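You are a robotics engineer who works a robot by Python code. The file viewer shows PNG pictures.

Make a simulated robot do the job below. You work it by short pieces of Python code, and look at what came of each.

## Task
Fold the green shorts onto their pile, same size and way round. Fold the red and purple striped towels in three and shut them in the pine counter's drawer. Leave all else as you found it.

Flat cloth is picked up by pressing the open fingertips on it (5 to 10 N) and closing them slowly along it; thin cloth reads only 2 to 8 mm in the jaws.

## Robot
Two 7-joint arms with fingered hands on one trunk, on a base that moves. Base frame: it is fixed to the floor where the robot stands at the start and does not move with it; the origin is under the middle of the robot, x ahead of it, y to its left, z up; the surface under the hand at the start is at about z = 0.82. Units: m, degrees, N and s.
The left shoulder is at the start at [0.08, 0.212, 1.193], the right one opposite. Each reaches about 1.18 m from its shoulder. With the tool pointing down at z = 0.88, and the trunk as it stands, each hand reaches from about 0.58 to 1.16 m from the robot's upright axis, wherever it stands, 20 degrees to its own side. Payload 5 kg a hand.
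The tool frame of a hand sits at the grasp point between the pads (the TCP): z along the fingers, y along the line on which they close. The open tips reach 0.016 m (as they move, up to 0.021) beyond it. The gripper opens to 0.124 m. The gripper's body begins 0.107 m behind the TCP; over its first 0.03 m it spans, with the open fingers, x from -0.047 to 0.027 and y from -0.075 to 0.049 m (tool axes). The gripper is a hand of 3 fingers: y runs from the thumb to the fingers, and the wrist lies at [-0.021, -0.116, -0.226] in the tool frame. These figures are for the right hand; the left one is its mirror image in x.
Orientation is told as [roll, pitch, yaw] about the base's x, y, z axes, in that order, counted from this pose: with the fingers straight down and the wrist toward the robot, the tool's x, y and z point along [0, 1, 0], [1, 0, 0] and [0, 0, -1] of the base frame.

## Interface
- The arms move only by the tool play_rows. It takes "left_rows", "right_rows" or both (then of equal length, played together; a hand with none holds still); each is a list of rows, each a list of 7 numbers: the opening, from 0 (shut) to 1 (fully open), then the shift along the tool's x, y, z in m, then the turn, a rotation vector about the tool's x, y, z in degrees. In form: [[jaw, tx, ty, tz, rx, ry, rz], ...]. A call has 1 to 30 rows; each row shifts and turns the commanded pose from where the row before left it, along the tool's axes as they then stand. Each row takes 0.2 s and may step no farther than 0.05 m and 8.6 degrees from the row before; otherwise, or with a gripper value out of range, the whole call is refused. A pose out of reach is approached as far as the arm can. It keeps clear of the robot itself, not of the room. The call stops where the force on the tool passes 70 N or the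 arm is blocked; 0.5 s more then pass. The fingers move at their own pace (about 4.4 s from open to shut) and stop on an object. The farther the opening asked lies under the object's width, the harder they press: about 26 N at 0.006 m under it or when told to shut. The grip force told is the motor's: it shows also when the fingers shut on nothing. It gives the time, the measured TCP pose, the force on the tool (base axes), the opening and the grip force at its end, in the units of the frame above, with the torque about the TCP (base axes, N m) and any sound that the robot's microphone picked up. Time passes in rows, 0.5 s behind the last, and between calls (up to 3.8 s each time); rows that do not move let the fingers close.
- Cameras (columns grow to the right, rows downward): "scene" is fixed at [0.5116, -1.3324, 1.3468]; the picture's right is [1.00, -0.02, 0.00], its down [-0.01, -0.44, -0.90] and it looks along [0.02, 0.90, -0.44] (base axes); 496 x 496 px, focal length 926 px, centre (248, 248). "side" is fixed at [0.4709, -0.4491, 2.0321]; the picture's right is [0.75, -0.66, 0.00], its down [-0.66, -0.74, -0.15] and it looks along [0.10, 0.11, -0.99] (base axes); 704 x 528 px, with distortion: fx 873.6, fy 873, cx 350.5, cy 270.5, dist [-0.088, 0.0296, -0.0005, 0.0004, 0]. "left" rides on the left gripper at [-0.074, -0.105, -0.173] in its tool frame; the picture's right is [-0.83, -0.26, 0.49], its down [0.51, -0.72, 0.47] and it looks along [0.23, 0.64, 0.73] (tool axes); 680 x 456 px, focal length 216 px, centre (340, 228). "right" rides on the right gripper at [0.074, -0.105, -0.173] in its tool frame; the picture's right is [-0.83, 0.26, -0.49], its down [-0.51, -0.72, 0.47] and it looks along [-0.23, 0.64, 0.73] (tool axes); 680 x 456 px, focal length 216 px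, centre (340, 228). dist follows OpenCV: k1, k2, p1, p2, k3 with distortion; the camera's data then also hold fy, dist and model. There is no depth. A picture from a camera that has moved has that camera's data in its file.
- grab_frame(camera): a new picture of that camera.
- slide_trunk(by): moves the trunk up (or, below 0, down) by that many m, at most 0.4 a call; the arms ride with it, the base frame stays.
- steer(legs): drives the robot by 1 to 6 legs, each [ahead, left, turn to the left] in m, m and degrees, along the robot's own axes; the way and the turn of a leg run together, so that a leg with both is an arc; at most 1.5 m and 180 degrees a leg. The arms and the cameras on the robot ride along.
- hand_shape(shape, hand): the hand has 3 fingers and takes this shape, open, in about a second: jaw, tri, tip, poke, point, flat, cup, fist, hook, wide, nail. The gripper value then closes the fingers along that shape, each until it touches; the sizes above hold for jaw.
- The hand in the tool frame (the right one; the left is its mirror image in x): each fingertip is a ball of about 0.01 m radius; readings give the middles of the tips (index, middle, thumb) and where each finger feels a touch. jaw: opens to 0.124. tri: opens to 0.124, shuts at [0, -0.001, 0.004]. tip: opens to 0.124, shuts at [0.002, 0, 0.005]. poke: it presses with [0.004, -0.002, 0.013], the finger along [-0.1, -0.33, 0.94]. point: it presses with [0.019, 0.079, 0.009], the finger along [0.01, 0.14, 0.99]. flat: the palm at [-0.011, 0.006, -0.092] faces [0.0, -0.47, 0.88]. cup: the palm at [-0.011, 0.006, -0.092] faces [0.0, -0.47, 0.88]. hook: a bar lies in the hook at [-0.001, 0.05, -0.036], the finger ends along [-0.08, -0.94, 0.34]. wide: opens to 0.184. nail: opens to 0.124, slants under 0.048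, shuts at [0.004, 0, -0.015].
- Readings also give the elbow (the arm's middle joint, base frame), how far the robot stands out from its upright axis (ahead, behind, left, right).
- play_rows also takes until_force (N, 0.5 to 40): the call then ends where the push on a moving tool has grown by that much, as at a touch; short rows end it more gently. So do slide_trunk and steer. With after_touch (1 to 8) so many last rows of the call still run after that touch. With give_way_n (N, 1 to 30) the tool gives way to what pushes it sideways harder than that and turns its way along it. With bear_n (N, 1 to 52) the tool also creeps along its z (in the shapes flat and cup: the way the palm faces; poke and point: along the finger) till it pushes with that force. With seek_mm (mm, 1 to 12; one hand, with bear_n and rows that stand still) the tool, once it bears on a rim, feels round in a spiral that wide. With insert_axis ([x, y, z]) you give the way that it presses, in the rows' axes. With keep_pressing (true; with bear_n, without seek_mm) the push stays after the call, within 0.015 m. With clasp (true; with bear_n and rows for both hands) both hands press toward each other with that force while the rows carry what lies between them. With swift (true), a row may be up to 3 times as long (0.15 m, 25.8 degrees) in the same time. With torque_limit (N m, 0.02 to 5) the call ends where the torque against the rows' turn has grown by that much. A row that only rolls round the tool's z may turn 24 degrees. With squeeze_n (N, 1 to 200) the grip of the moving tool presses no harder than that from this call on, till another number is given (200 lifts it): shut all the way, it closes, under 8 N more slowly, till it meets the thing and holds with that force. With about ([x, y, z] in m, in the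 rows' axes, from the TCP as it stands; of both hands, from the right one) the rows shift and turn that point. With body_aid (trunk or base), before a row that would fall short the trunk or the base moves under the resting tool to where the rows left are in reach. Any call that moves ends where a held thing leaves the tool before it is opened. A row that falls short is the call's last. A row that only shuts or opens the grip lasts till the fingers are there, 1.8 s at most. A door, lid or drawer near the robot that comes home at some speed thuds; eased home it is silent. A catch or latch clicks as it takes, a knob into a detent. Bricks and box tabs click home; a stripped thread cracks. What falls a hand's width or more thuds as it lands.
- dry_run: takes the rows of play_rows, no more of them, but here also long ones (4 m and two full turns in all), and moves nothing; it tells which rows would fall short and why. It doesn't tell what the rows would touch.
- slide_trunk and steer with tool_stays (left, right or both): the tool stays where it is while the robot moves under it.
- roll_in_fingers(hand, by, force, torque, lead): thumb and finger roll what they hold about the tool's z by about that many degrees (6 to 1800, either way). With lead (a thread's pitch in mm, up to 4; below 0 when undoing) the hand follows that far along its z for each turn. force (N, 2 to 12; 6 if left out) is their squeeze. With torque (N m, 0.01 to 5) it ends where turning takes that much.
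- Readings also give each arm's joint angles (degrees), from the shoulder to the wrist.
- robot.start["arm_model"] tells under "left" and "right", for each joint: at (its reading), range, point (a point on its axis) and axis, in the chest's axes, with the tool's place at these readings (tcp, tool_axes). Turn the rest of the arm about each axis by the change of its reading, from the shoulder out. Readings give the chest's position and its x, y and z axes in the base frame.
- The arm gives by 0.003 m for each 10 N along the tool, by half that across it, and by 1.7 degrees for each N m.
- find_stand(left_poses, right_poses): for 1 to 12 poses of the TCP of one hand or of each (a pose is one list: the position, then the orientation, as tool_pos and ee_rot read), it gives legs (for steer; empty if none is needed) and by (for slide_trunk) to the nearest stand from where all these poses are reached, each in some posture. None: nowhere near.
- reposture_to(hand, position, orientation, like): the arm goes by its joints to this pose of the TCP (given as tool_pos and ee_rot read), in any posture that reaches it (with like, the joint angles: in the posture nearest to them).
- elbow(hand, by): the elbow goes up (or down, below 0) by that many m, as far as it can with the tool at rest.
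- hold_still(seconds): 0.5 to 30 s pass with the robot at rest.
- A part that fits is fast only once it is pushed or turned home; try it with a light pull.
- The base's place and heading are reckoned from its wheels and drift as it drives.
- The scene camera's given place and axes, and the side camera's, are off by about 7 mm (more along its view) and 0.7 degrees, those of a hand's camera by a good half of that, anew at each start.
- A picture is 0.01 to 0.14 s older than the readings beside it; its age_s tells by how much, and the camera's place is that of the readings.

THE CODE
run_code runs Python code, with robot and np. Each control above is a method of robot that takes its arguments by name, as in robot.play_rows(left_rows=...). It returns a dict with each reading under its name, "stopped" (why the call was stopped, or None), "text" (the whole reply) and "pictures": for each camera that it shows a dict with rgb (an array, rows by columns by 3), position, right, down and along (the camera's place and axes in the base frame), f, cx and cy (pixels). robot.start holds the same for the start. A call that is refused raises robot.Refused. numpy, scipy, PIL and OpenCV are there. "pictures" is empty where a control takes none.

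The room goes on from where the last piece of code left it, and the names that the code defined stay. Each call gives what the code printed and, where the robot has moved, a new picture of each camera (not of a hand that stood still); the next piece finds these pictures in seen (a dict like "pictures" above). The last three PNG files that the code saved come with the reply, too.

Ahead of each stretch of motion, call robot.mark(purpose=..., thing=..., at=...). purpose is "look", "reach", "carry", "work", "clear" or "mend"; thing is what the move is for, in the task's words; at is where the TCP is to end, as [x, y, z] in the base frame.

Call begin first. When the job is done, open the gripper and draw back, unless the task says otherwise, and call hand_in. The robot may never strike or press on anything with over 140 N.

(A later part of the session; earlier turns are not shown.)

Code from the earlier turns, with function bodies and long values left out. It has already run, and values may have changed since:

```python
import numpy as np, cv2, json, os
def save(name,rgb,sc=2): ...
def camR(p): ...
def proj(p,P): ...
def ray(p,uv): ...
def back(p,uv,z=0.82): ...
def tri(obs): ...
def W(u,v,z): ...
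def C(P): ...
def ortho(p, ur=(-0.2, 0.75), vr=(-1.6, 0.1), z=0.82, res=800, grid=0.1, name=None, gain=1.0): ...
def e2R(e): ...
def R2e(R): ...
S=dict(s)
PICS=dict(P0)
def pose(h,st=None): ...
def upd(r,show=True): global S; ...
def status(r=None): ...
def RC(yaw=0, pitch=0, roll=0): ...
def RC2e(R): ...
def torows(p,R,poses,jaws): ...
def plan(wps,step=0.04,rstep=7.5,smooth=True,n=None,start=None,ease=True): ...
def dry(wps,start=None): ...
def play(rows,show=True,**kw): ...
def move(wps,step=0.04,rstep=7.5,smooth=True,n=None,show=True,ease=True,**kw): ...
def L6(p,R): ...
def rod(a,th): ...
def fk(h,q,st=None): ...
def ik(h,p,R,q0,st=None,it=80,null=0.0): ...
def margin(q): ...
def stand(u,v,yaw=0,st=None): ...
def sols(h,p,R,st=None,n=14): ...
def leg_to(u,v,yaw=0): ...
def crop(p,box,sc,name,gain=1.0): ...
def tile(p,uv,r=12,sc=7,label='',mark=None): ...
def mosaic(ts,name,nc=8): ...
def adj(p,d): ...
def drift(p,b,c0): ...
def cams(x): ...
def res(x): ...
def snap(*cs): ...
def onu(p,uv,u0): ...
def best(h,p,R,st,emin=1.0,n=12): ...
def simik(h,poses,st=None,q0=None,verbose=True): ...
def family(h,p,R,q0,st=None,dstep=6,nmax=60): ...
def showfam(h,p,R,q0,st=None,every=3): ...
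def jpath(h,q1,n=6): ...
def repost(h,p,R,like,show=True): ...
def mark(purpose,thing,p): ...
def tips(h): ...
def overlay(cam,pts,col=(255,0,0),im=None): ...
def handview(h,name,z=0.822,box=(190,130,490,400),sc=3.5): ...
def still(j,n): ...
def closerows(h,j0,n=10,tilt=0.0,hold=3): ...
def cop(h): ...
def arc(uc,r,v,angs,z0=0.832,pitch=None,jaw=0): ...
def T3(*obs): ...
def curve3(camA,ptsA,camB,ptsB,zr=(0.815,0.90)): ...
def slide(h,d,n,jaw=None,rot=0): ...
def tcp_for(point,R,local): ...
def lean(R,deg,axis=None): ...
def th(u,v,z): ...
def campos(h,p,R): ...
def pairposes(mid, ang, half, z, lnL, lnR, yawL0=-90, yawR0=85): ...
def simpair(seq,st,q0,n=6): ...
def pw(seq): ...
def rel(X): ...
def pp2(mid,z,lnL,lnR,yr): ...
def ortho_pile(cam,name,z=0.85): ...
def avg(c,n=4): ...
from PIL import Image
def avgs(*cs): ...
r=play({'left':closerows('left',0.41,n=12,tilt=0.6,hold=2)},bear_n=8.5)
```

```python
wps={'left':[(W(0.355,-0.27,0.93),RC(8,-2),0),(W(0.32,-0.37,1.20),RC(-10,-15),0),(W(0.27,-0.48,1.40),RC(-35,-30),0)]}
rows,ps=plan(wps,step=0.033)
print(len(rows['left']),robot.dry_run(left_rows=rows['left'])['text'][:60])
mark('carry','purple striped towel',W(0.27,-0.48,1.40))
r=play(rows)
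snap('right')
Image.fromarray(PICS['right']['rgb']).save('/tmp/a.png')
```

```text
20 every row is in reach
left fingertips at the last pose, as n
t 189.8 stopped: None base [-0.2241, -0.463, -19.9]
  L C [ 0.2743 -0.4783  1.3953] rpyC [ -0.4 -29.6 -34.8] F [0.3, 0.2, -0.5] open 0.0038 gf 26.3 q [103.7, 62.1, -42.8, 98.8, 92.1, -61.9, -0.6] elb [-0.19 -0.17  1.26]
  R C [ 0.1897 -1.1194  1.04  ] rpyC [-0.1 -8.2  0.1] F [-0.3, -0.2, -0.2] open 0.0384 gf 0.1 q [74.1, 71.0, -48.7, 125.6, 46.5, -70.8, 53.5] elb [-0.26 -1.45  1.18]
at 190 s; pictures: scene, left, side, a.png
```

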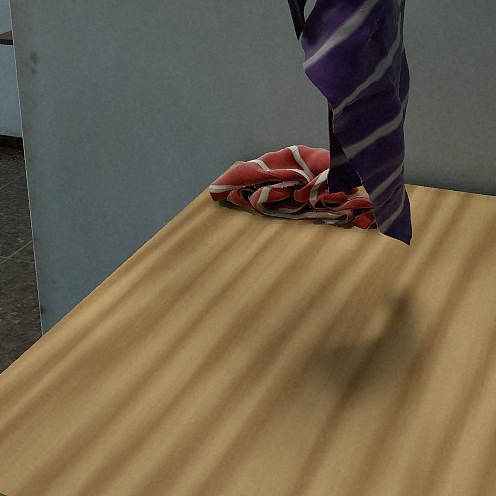

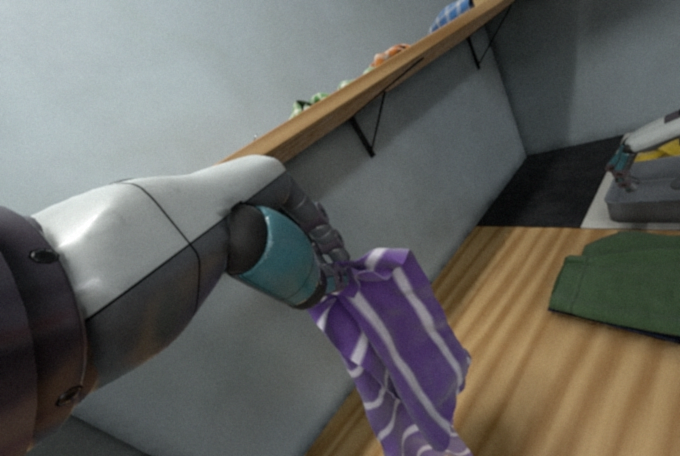

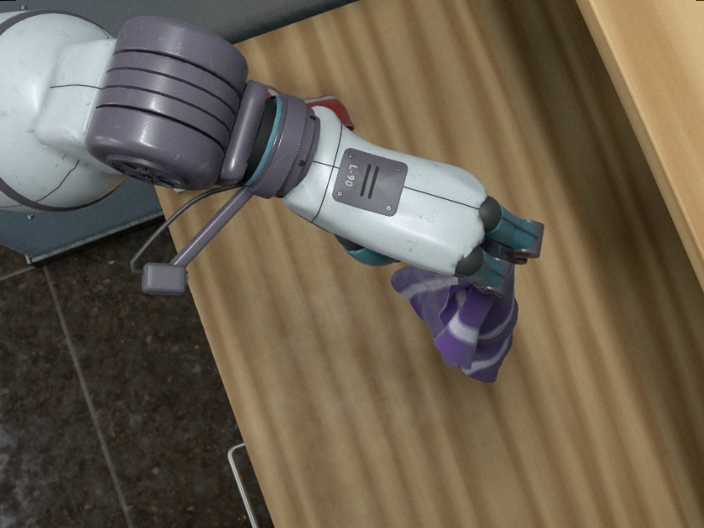

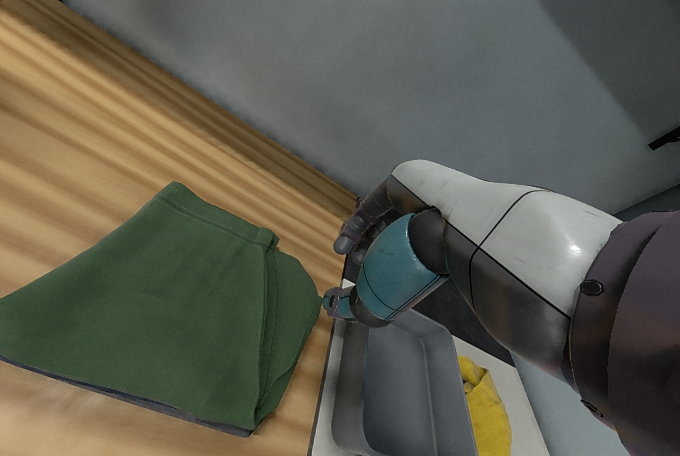

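```python
avgs('scene','side','left')
crop(PICS['scene'],(270,0,440,260),4,'/tmp/a.png',gain=1.8)
crop(PICS['left'],(290,230,500,456),4,'/tmp/b.png',gain=1.3)
crop(PICS['side'],(380,240,540,400),6,'/tmp/c.png',gain=1.4)
```

```text
at 195 s; pictures: a.png, b.png, c.png
```

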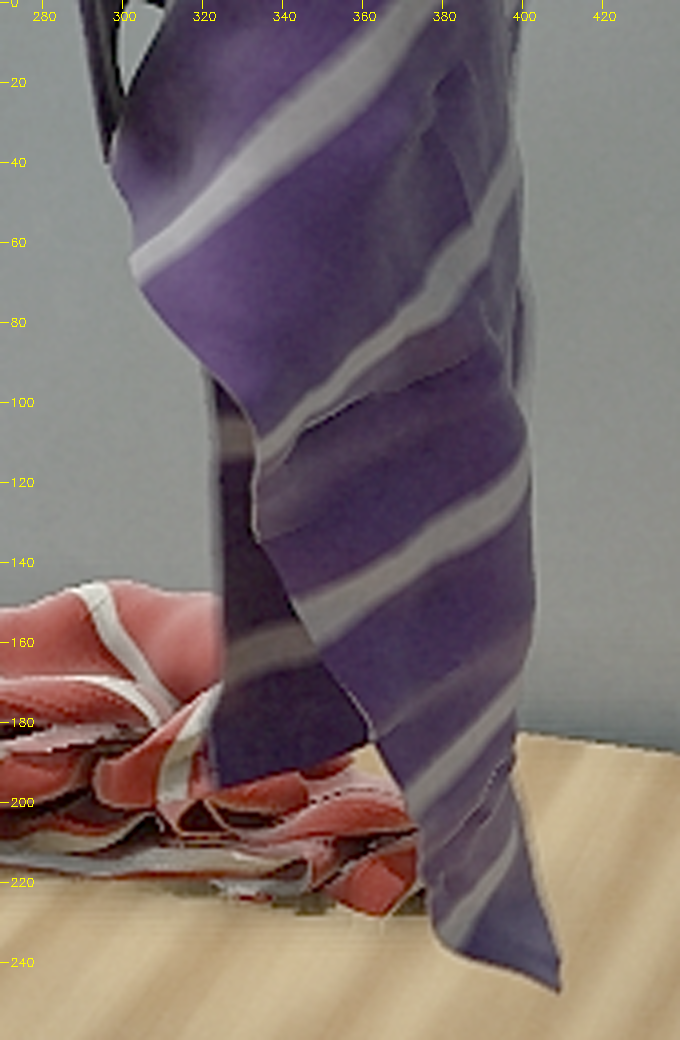

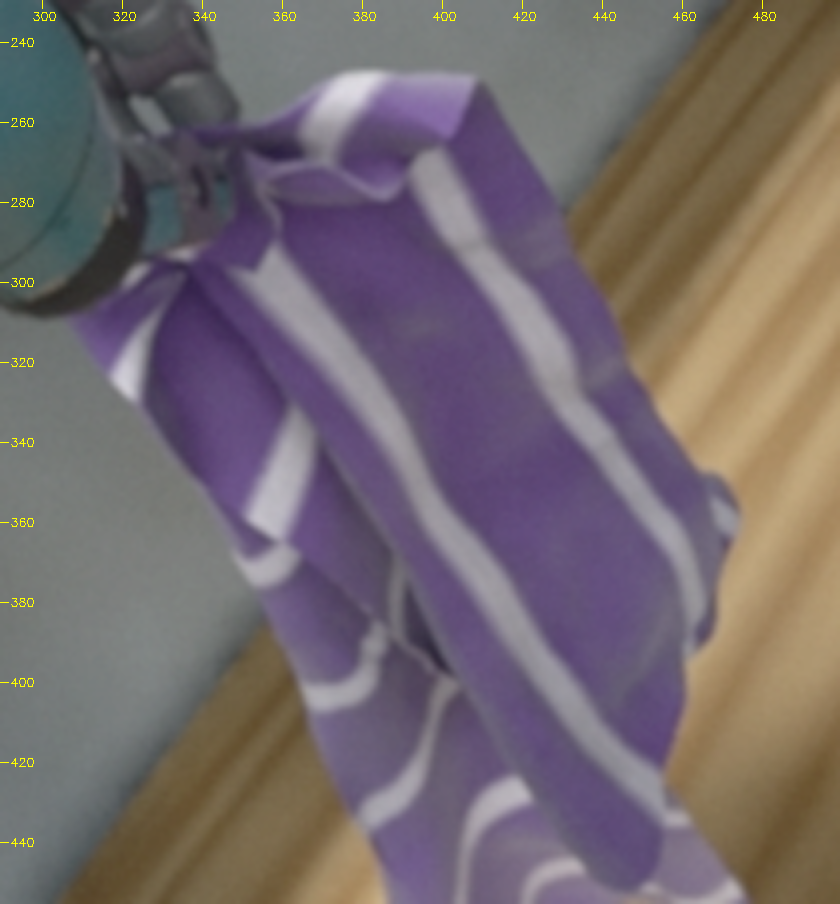

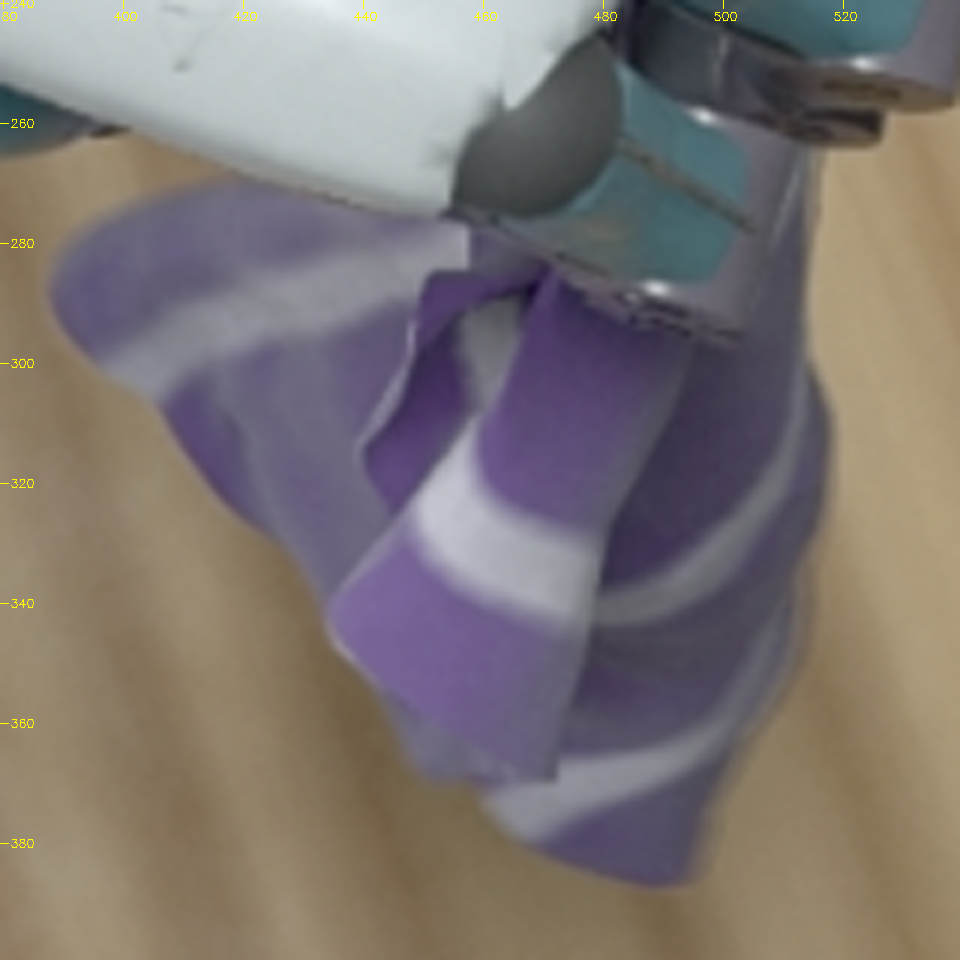

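```python
for c in ['scene','side','left']: print(c,C(PICS[c]['position']).round(3))
print('tip',T3(('scene',(296,40)),('left',(445,452)),('side',(389,288))))
print('tip',T3(('scene',(296,40)),('left',(445,452))))
print('s a',T3(('scene',(303,66)),('side',(400,303))))
print('s b',T3(('left',(455,430)),('side',(400,303))))
print('s c',T3(('left',(455,430)),('scene',(303,66))))
print('top',T3(('left',(408,250)),('side',(472,369))))
print('top',T3(('left',(401,263)),('side',(435,343))))
def epi(camA,uv,camB,zs):
    X=np.array([back(PICS[camA],uv,z) for z in zs]); pr=proj(PICS[camB],X)
    for x,p in zip(X,pr): print('   ',C(x).round(3),p.round(0))
print('left 445,452 -> scene');epi('left',(445,452),'scene',np.arange(1.3,1.0,-0.04))
print('left 445,452 -> side');epi('left',(445,452),'side',np.arange(1.3,1.0,-0.04))
print('left 463,392 -> scene');epi('left',(463,392),'scene',np.arange(1.3,1.0,-0.04))
print('left 463,392 -> side');epi('left',(463,392),'side',np.arange(1.3,1.0,-0.04))
print('scene 410,247 -> side');epi('scene',(410,247),'side',np.arange(1.0,0.85,-0.02))
```

```text
scene [ 0.508 -1.34   1.356]
side [ 0.154 -0.541  2.036]
left [ 0.094 -0.437  1.492]
tip (array([ 0.2365, -0.4411,  1.1427]), array([0.0054, 0.0115, 0.0069]))
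tip (array([ 0.2403, -0.4405,  1.1422]), array([0.0082, 0.0082]))
s a (array([ 0.2412, -0.4575,  1.1161]), array([0.0042, 0.0042]))
s b (array([ 0.2324, -0.4624,  1.1797]), array([0.0023, 0.0023]))
s c (array([ 0.2536, -0.4665,  1.1219]), array([0.0056, 0.0056]))
top (array([ 0.2501, -0.5449,  1.3668]), array([0.004, 0.004]))
top (array([ 0.2288, -0.5173,  1.3808]), array([0.0033, 0.0033]))
left 445,452 -> scene
    [ 0.179 -0.437  1.3  ] [ 248. -133.]
    [ 0.197 -0.437  1.26 ] [265. -88.]
    [ 0.214 -0.437  1.22 ] [281. -45.]
    [ 0.232 -0.438  1.18 ] [298.  -2.]
    [ 0.25  -0.438  1.14 ] [313.  39.]
    [ 0.267 -0.438  1.1  ] [329.  80.]
    [ 0.285 -0.438  1.06 ] [344. 119.]
    [ 0.303 -0.438  1.02 ] [358. 157.]
left 445,452 -> side
    [ 0.179 -0.437  1.3  ] [338. 278.]
    [ 0.197 -0.437  1.26 ] [358. 278.]
    [ 0.214 -0.437  1.22 ] [375. 278.]
    [ 0.232 -0.438  1.18 ] [391. 277.]
    [ 0.25  -0.438  1.14 ] [405. 277.]
    [ 0.267 -0.438  1.1  ] [418. 277.]
    [ 0.285 -0.438  1.06 ] [430. 277.]
    [ 0.303 -0.438  1.02 ] [441. 276.]
left 463,392 -> scene
    [ 0.186 -0.474  1.3  ] [ 241. -130.]
    [ 0.205 -0.482  1.26 ] [258. -83.]
    [ 0.225 -0.49   1.22 ] [274. -36.]
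    [ 0.244 -0.498  1.18 ] [291.  10.]
    [ 0.263 -0.506  1.14 ] [307.  56.]
    [ 0.282 -0.513  1.1  ] [322. 101.]
    [ 0.302 -0.521  1.06 ] [338. 146.]
    [ 0.321 -0.529  1.02 ] [354. 190.]
left 463,392 -> side
    [ 0.186 -0.474  1.3  ] [362. 316.]
    [ 0.205 -0.482  1.26 ] [385. 321.]
    [ 0.225 -0.49   1.22 ] [405. 326.]
    [ 0.244 -0.498  1.18 ] [424. 330.]
    [ 0.263 -0.506  1.14 ] [441. 334.]
    [ 0.282 -0.513  1.1  ] [457. 337.]
    [ 0.302 -0.521  1.06 ] [471. 340.]
    [ 0.321 -0.529  1.02 ] [484. 343.]
scene 410,247 -> side
    [ 0.389 -0.594  1.   ] [556. 375.]
    [ 0.383 -0.552  0.98 ] [534. 345.]
    [ 0.376 -0.51   0.96 ] [513. 317.]
    [ 0.369 -0.468  0.94 ] [493. 289.]
    [ 0.363 -0.426  0.92 ] [473. 263.]
    [ 0.356 -0.384  0.9  ] [455. 238.]
    [ 0.349 -0.342  0.88 ] [437. 214.]
    [ 0.343 -0.3    0.86 ] [420. 191.]
at 195 s; pictures: none, as the robot has not moved
```

```python
for yaw,roll in [(0,75),(-20,75),(-35,75),(0,90),(20,75)]:
    wps={'right':[(W(0.25,-0.63,1.13),RC(yaw,0,roll),0.42)]}
    rows,ps=plan(wps,step=0.04)
    print(yaw,roll,len(rows['right']),robot.dry_run(right_rows=rows['right'])['text'][:100].split('\n')[0])
    o=simik('right',ps['right'],verbose=False); print(o[-1])
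print(robot.start['arm_model']['right'].keys() if isinstance(robot.start['arm_model']['right'],dict) else None)
print([j['range'] for j in robot.start['arm_model']['right']['joints']] if 'joints' in robot.start['arm_model']['right'] else robot.start['arm_model']['right'])
```

```text
0 75 14 every row is in reach
(array([ 66.5306,  22.8445, -43.1386, 109.2945,  42.6478, -42.7596,
        88.3943]), np.float64(1.1835807968928242e-06), array([-0.0975, -1.171 ,  0.9634]))
-20 75 14 every row is in reach
(array([ 62.016 ,  17.2286, -44.1727, 116.6676,   8.2528, -57.2244,
       112.5105]), np.float64(1.337743388867735e-06), array([-0.1157, -1.126 ,  0.9276]))
-35 75 14 every row is in reach
(array([ 62.4345,  12.9349, -49.277 , 118.056 , -10.8039, -71.1786,
       124.7542]), np.float64(1.3999294303491508e-06), array([-0.1106, -1.0887,  0.9221]))
0 90 14 every row is in reach
(array([ 59.8157,  20.8845, -40.5778, 107.1541,  45.1433, -28.0622,
        88.0814]), np.float64(3.906290516330083e-06), array([-0.1328, -1.1572,  0.9243]))
20 75 14 every row is in reach
(array([ 72.2983,  23.105 , -43.7154,  96.7576,  84.3718, -43.3365,
        50.7263]), np.float64(4.19225852435513e-06), array([-0.0683, -1.1723,  0.9979]))
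dict_keys(['at', 'range', 'point', 'axis', 'slides', 'tcp', 'tool_axes'])
{'at': [44.24, 141.42, -50.33, 141.54, 34.33, -6.35, 86.35], 'range': [[-66.0, 170.0], [-23.0, 147.0], [-147.0, 147.0], [2.0, 144.0], [-164.0, 164.0], [-115.0, 115.0], [-172.0, 172.0]], 'point': [[0.02, -0.128, 0.0], [0.02, -0.2117, 0.0], [-0.0583, -0.3012, 0.0804], [-0.2125, -0.5317, 0.2715], [-0.0724, -0.5464, 0.2339], [0.2038, -0.5122, 0.1212], [0.2546, -0.512, 0.1]], 'axis': [[0.0, -1.0, 0.0], [-0.7164, 0.0, -0.6977], [-0.5454, -0.6236, 0.56], [0.2736, 0.499, 0.8222], [0.9198, 0.1141, -0.3754], [0.3845, -0.0723, 0.9203], [0.9228, 0.0039, -0.3852]], 'slides': [False, False, False, False, False, False, False], 'tcp': [0.4177, -0.4895, -0.0148], 'tool_axes': [[-0.0002, 1.0, 0.0095], [0.863, -0.0046, 0.5051], [0.5051, 0.0083, -0.863]]}
at 196 s; pictures: scene, side
```

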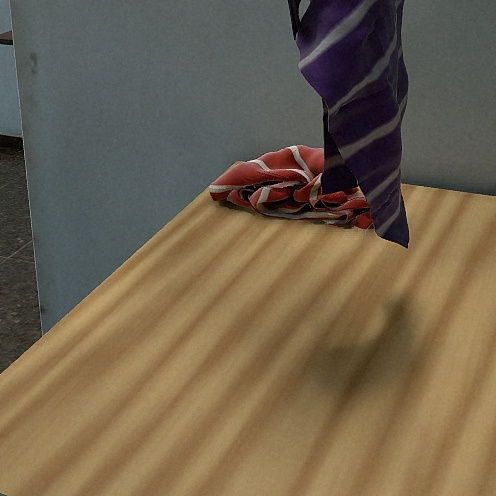

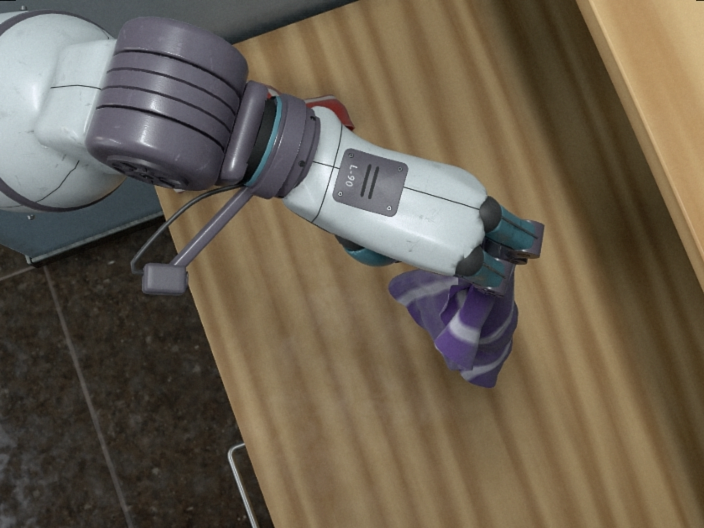

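```python
avgs('scene','side','left')
crop(PICS['left'],(400,300,500,456),6,'/tmp/b.png',gain=1.3)
crop(PICS['side'],(380,240,540,400),6,'/tmp/c.png',gain=1.4)
print('side 492,386');epi('side',(492,386),'left',np.arange(1.36,1.0,-0.04))
print('side 492,386');epi('side',(492,386),'scene',np.arange(1.36,1.0,-0.04))
```

```text
side 492,386
    [ 0.258 -0.566  1.36 ] [420. 239.]
    [ 0.264 -0.567  1.32 ] [431. 264.]
    [ 0.271 -0.569  1.28 ] [441. 285.]
    [ 0.277 -0.57   1.24 ] [450. 303.]
    [ 0.283 -0.572  1.2  ] [457. 319.]
    [ 0.289 -0.573  1.16 ] [464. 333.]
    [ 0.295 -0.574  1.12 ] [470. 346.]
    [ 0.302 -0.576  1.08 ] [475. 357.]
    [ 0.308 -0.577  1.04 ] [480. 367.]
    [ 0.314 -0.579  1.   ] [484. 376.]
side 492,386
    [ 0.258 -0.566  1.36 ] [ 286. -203.]
    [ 0.264 -0.567  1.32 ] [ 292. -148.]
    [ 0.271 -0.569  1.28 ] [298. -95.]
    [ 0.277 -0.57   1.24 ] [303. -44.]
    [ 0.283 -0.572  1.2  ] [309.   6.]
    [ 0.289 -0.573  1.16 ] [314.  53.]
    [ 0.295 -0.574  1.12 ] [319.  99.]
    [ 0.302 -0.576  1.08 ] [323. 144.]
    [ 0.308 -0.577  1.04 ] [328. 187.]
    [ 0.314 -0.579  1.   ] [332. 228.]
at 196 s; pictures: b.png, c.png
```

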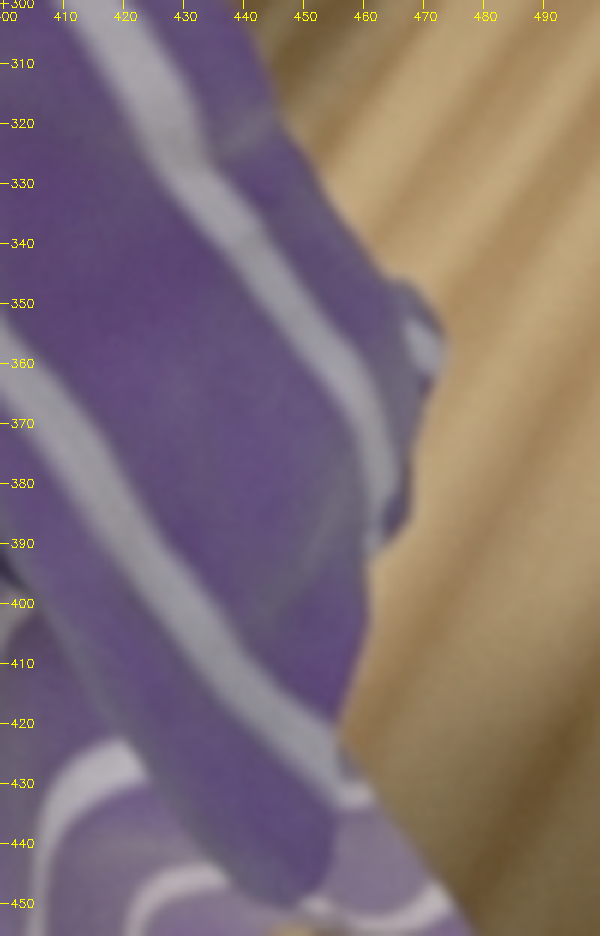

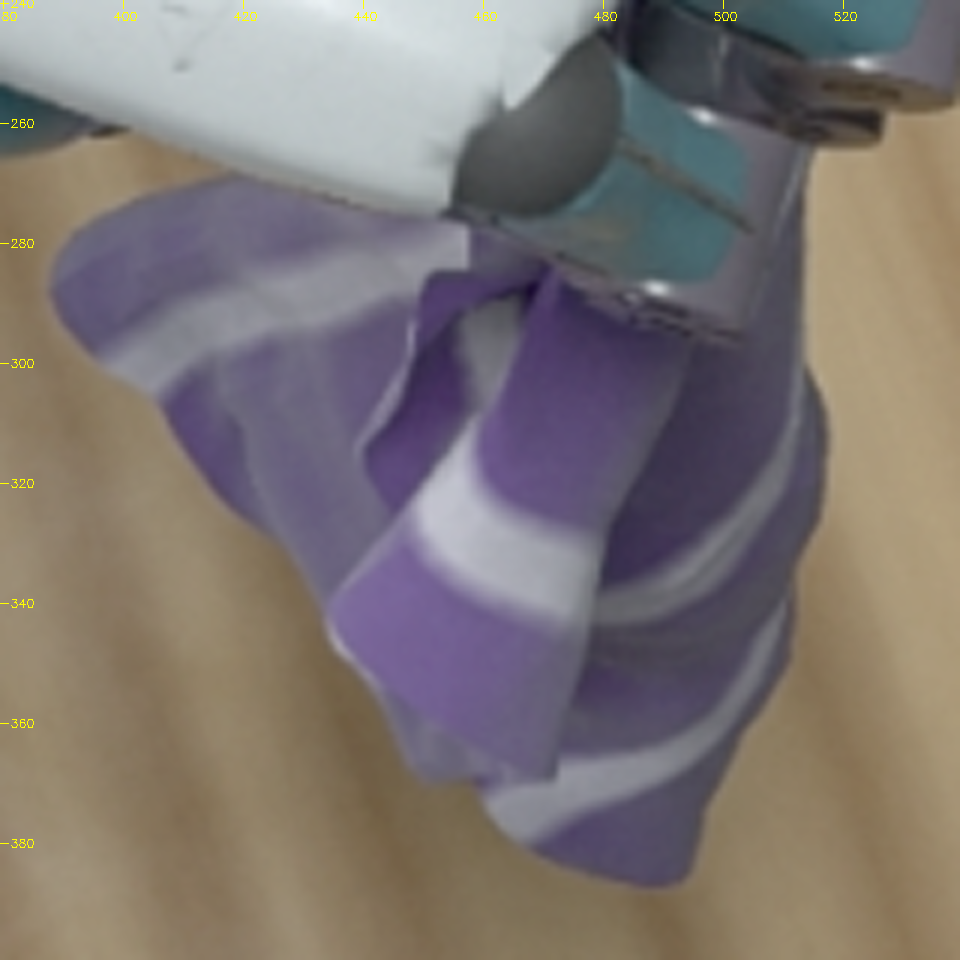

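```python
wps={'right':[(W(0.25,-0.665,1.125),RC(0,0,75),0.42)],'left':[(W(0.27,-0.478,1.335),RC(-35,-30),0)]}
rows,ps=plan(wps,step=0.04)
print(len(rows['left']),robot.dry_run(left_rows=rows['left'],right_rows=rows['right'])['text'][:60])
mark('reach','purple striped towel',W(0.25,-0.665,1.125))
r=play(rows)
```

```text
13 every row is in reach
left fingertips at the last pose, as n
t 199.5 stopped: None base [-0.2242, -0.4631, -19.9]
  L C [ 0.27   -0.4795  1.3352] rpyC [  0.  -29.9 -35. ] F [0.3, 0.1, -0.1] open 0.0038 gf 25.8 q [96.9, 65.6, -42.7, 103.4, 91.3, -55.5, -1.0] elb [-0.22 -0.16  1.24]
  R C [ 0.2501 -0.6662  1.125 ] rpyC [75.  -0.1  0.1] F [-0.6, -0.9, 0.1] open 0.0504 gf 0.1 q [65.7, 26.8, -42.1, 110.5, 46.7, -41.1, 86.2] elb [-0.11 -1.2   0.97]
at 200 s; pictures: scene, right, left, side
```

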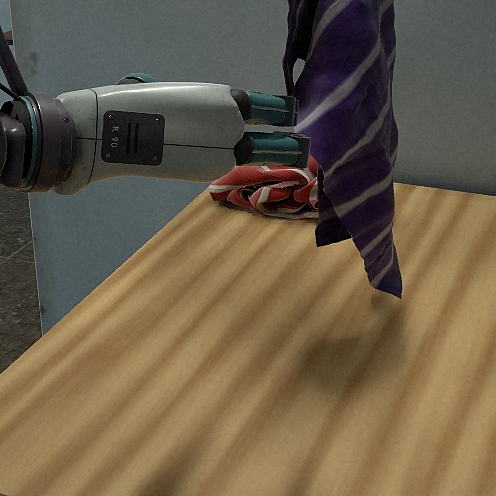

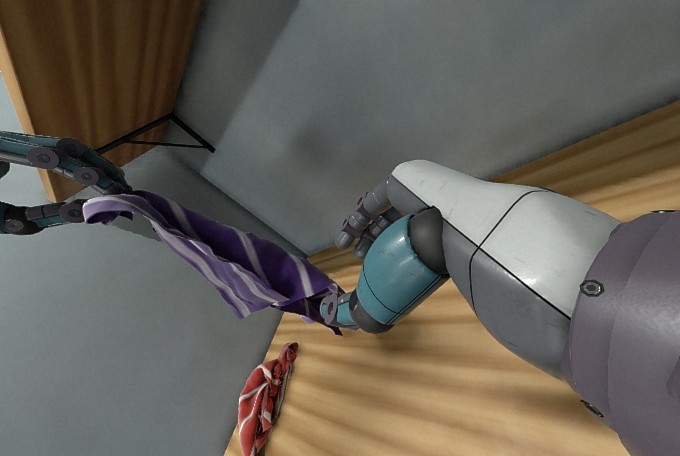

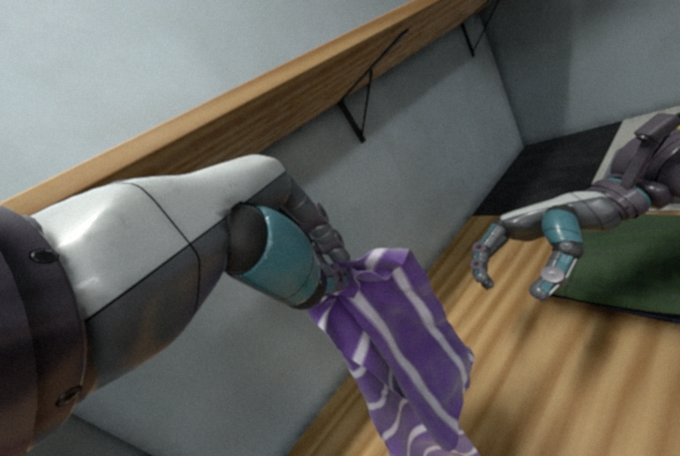

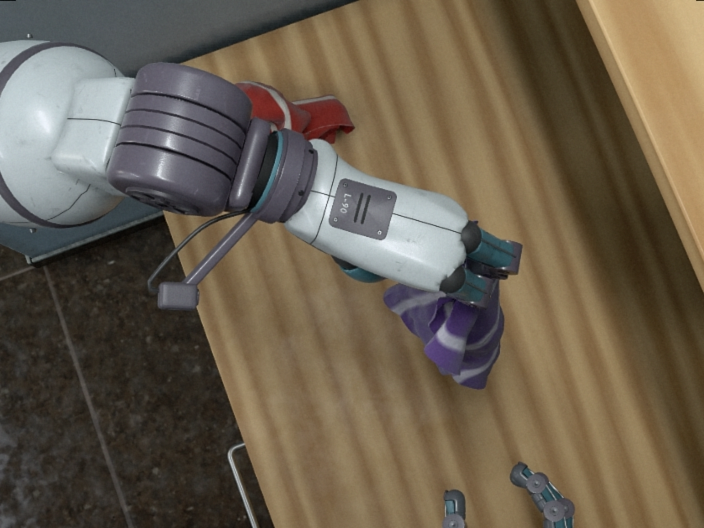

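```python
avgs('scene','side','left','right')
crop(PICS['scene'],(230,0,440,260),4,'/tmp/a.png',gain=1.8)
crop(PICS['right'],(130,60,430,400),3,'/tmp/b.png',gain=1.5)
crop(PICS['side'],(380,240,560,460),4,'/tmp/c.png',gain=1.4)
```

```text
at 200 s; pictures: a.png, b.png, c.png
```

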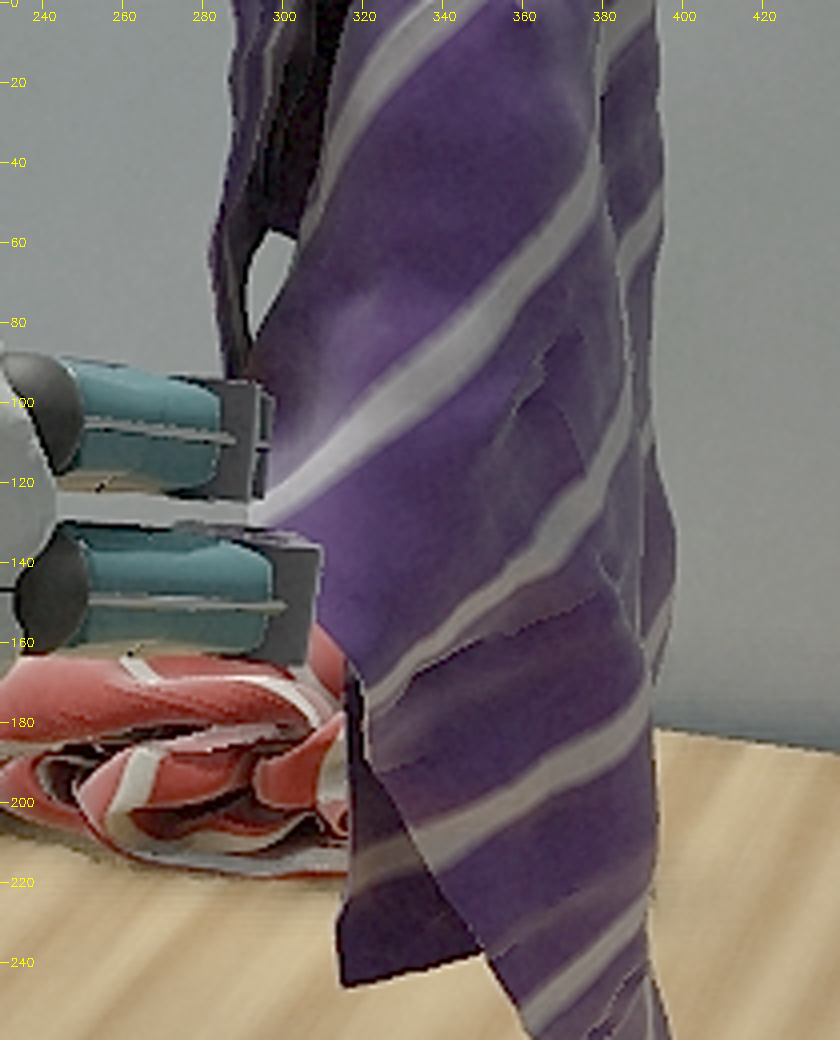

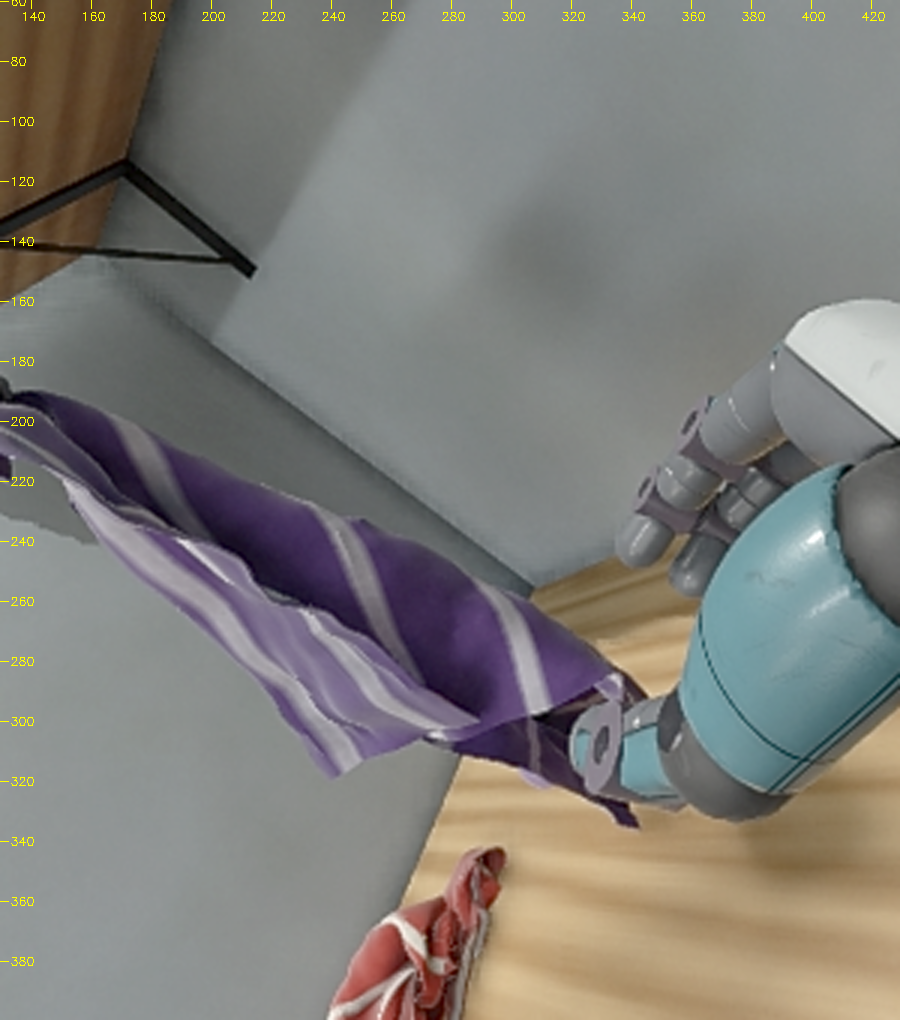

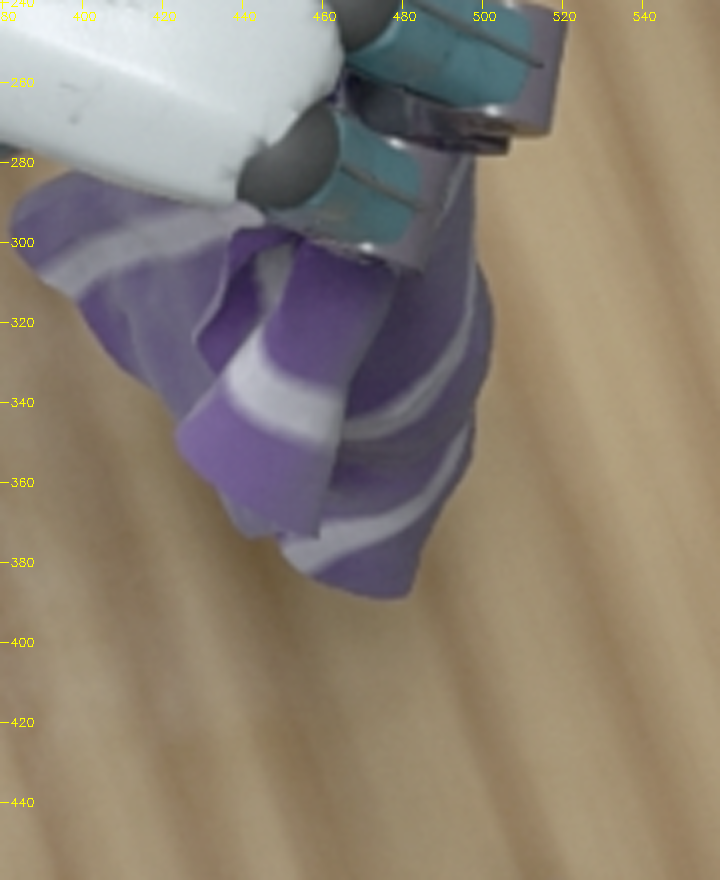

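```python
crop(PICS['right'],(190,230,320,340),8,'/tmp/a.png',gain=1.5)
crop(PICS['left'],(400,300,500,456),6,'/tmp/b.png',gain=1.3)
print('B',T3(('right',(289,300)),('left',(467,385))))
print('stripe1 end',T3(('right',(277,301)),('left',(463,390))))
print('stripe2 end',T3(('right',(248,313)),('left',(455,428))))
print('B in scene'); epi('right',(289,300),'scene',np.arange(1.16,1.04,-0.02))
print('B in left'); epi('right',(289,300),'left',np.arange(1.16,1.04,-0.02))
print('B in side'); epi('right',(289,300),'side',np.arange(1.16,1.04,-0.02))
```

```text
B (array([ 0.2557, -0.5147,  1.0842]), array([0.0025, 0.0025]))
stripe1 end (array([ 0.2498, -0.5037,  1.0969]), array([0.0033, 0.0033]))
stripe2 end (array([ 0.2283, -0.4618,  1.1142]), array([0.0053, 0.0053]))
B in scene
    [ 0.198 -0.667  1.16 ] [173.  71.]
    [ 0.212 -0.627  1.14 ] [208.  84.]
    [ 0.227 -0.588  1.12 ] [240.  96.]
    [ 0.241 -0.548  1.1  ] [270. 107.]
    [ 0.256 -0.508  1.08 ] [297. 117.]
    [ 0.27  -0.469  1.06 ] [322. 126.]
B in left
    [ 0.198 -0.667  1.16 ] [556. 274.]
    [ 0.212 -0.627  1.14 ] [532. 306.]
    [ 0.227 -0.588  1.12 ] [510. 336.]
    [ 0.241 -0.548  1.1  ] [488. 365.]
    [ 0.256 -0.508  1.08 ] [468. 393.]
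    [ 0.27  -0.469  1.06 ] [448. 419.]
B in side
    [ 0.198 -0.667  1.16 ] [441. 509.]
    [ 0.212 -0.627  1.14 ] [438. 464.]
    [ 0.227 -0.588  1.12 ] [436. 422.]
    [ 0.241 -0.548  1.1  ] [433. 381.]
    [ 0.256 -0.508  1.08 ] [430. 343.]
    [ 0.27  -0.469  1.06 ] [428. 307.]
at 200 s; pictures: a.png, b.png
```

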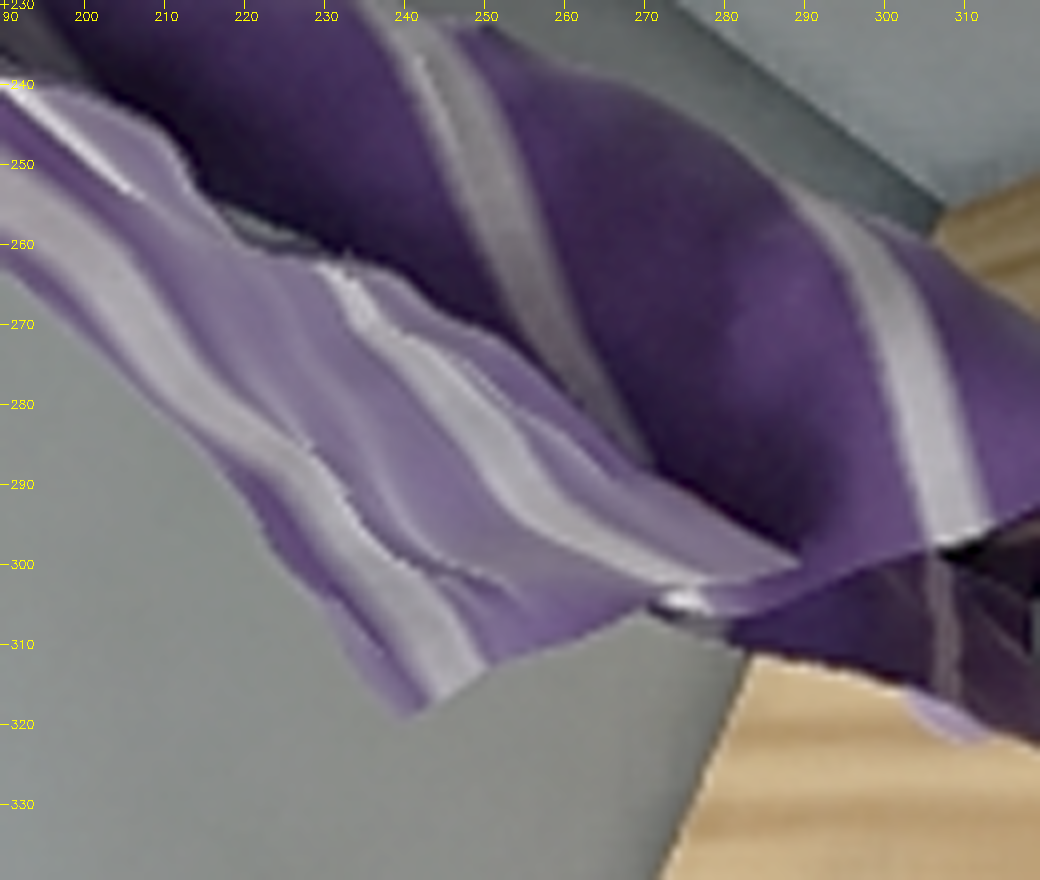

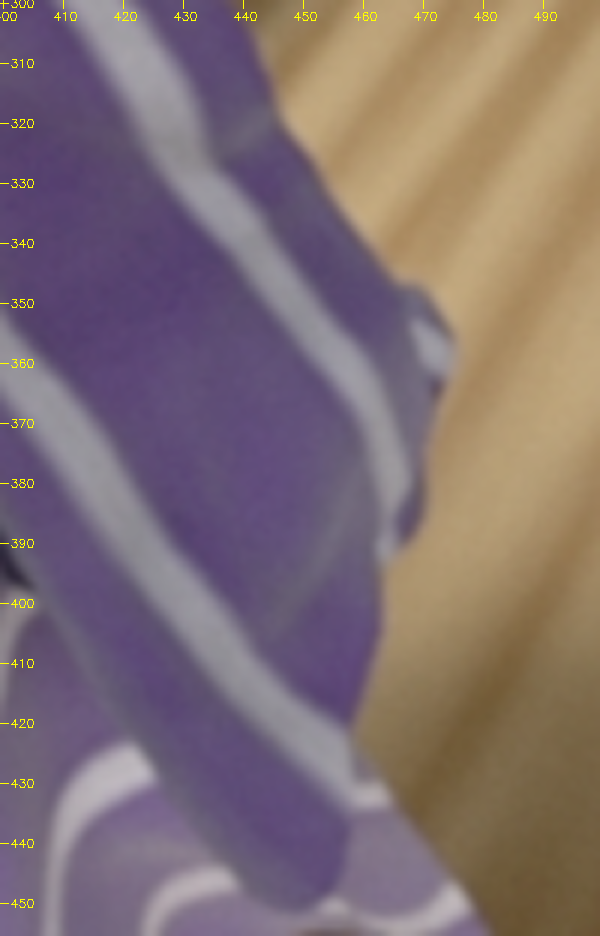

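```python
print('a end',T3(('right',(275,305)),('scene',(305,58))))
print('b end',T3(('right',(310,297)),('scene',(294,128))),T3(('right',(310,297)),('scene',(294,128)),('side',(452,377))))
print('c end',T3(('right',(334,286)),('scene',(322,175))))
print('C',T3(('right',(341,335)),('scene',(401,297))))
print('D',T3(('right',(341,335)),('scene',(316,245))), T3(('right',(310,321)),('scene',(316,245))))
Z=(1.0,1.36)
print('edge AB from right on scene'); curve3(PICS['right'],[(289,300),(270,288),(255,273),(235,261),(215,257),(208,243),(196,240),(170,228)],PICS['left'],[(463,392),(469,383),(469,365),(464,347),(447,320),(440,303),(425,275),(408,250)],zr=Z)
print('stripe1'); curve3(PICS['right'],[(274,302),(256,294),(248,282),(234,265)],PICS['left'],[(463,392),(464,378),(459,360),(445,342),(430,327),(415,303),(395,268)],zr=Z)
print('stripe b'); curve3(PICS['right'],[(310,297),(305,280),(300,266),(292,256)],PICS['scene'],[(294,128),(320,105),(345,88),(362,65),(378,45)],zr=Z)
print('stripe a'); curve3(PICS['right'],[(275,305),(266,285),(255,265),(248,245),(240,230)],PICS['scene'],[(305,58),(312,42),(320,25),(335,8),(345,0)],zr=Z)
```

```text
a end (array([ 0.2487, -0.4894,  1.112 ]), array([0.0217, 0.0217]))
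b end (array([ 0.2623, -0.5466,  1.0758]), array([0.0058, 0.0058])) (array([ 0.263 , -0.5504,  1.0775]), array([0.0063, 0.0057, 0.0018]))
c end (array([ 0.2952, -0.5547,  1.0406]), array([0.0011, 0.0011]))
C (array([ 0.3295, -0.2918,  0.7738]), array([0.0101, 0.0101]))
D (array([ 0.2663, -0.4659,  0.9222]), array([0.0026, 0.0026])) (array([ 0.2687, -0.4263,  0.9389]), array([0.0312, 0.0312]))
edge AB from right on scene
(289, 300) [ 0.257 -0.505  1.078] 4.3
(270, 288) [ 0.249 -0.529  1.125] 0.1
(255, 273) [ 0.251 -0.539  1.157] 0.9
(235, 261) [ 0.25  -0.541  1.186] 2.3
(215, 257) [ 0.242 -0.54   1.208] 5.4
(208, 243) [ 0.259 -0.523  1.222] 17.9
(196, 240) [ 0.209 -0.642  1.235] 97.5
(170, 228) [ 0.248 -0.529  1.263] 11.2
stripe1
(274, 302) [ 0.243 -0.504  1.1  ] 7.8
(256, 294) [ 0.241 -0.502  1.129] 1.5
(248, 282) [ 0.244 -0.518  1.152] 0.7
(234, 265) [ 0.255 -0.516  1.18 ] 4.3
stripe b
(310, 297) [ 0.261 -0.547  1.07 ] 12.5
(305, 280) [ 0.275 -0.556  1.093] 1.0
(300, 266) [ 0.29  -0.552  1.108] 0.6
(292, 256) [ 0.307 -0.533  1.119] 0.5
stripe a
(275, 305) [ 0.244 -0.493  1.091] 45.1
(266, 285) [ 0.259 -0.504  1.123] 14.9
(255, 265) [ 0.269 -0.519  1.157] 2.8
(248, 245) [ 0.289 -0.517  1.18 ] 3.4
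(240, 230) [ 0.3   -0.519  1.201] 5.4
at 200 s; pictures: none, as the robot has not moved
```

```python
FL=np.array([-0.003,0.029,0.0047])
R=RC(-22,0,78)
p1=tcp_for(W(0.266,-0.585,1.165),R,FL); p2=tcp_for(W(0.267,-0.545,1.165),R,FL)
print(C(p1),C(p2))
wps={'right':[(p1,R,0.3),(p2,R,0.3)]}
rows,ps=plan(wps,step=0.022)
print(len(rows['right']),robot.dry_run(right_rows=rows['right'])['text'][:60]); o=simik('right',ps['right'],verbose=False); print(o[-1])
mark('reach','purple striped towel',p2)
r=play(rows)
avgs('scene','side','left','right')
crop(PICS['scene'],(220,0,400,180),5,'/tmp/a.png',gain=1.8)
crop(PICS['right'],(230,170,430,380),4,'/tmp/b.png',gain=1.5)
crop(PICS['left'],(380,260,540,456),5,'/tmp/c.png',gain=1.4)
```

```text
[ 0.2376 -0.5778  1.1689] [ 0.2386 -0.5378  1.1689]
8 every row is in reach
right fingertips at the last pose, as 
(array([ 60.3752,   1.2401, -42.7641, 112.6088,  -2.3369, -61.9838,
       109.1552]), np.float64(0.0001866770442001774), array([-0.1197, -0.9948,  0.906 ]))
t 202.5 stopped: None base [-0.2242, -0.4631, -19.9]
  L C [ 0.27   -0.4794  1.3352] rpyC [ -0.  -29.9 -34.9] F [0.3, 0.2, 0.0] open 0.0038 gf 26.5 q [96.9, 65.6, -42.7, 103.4, 91.3, -55.6, -1.0] elb [-0.22 -0.16  1.24]
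  R C [ 0.2381 -0.537   1.169 ] rpyC [ 77.9   0.  -22.1] F [-0.3, -0.3, -0.2] open 0.037 gf 0.1 q [67.2, 7.6, -50.3, 112.6, -1.8, -62.5, 120.5] elb [-0.08 -1.04  0.94]
at 203 s; pictures: scene, right, side, a.png, b.png, c.png
```

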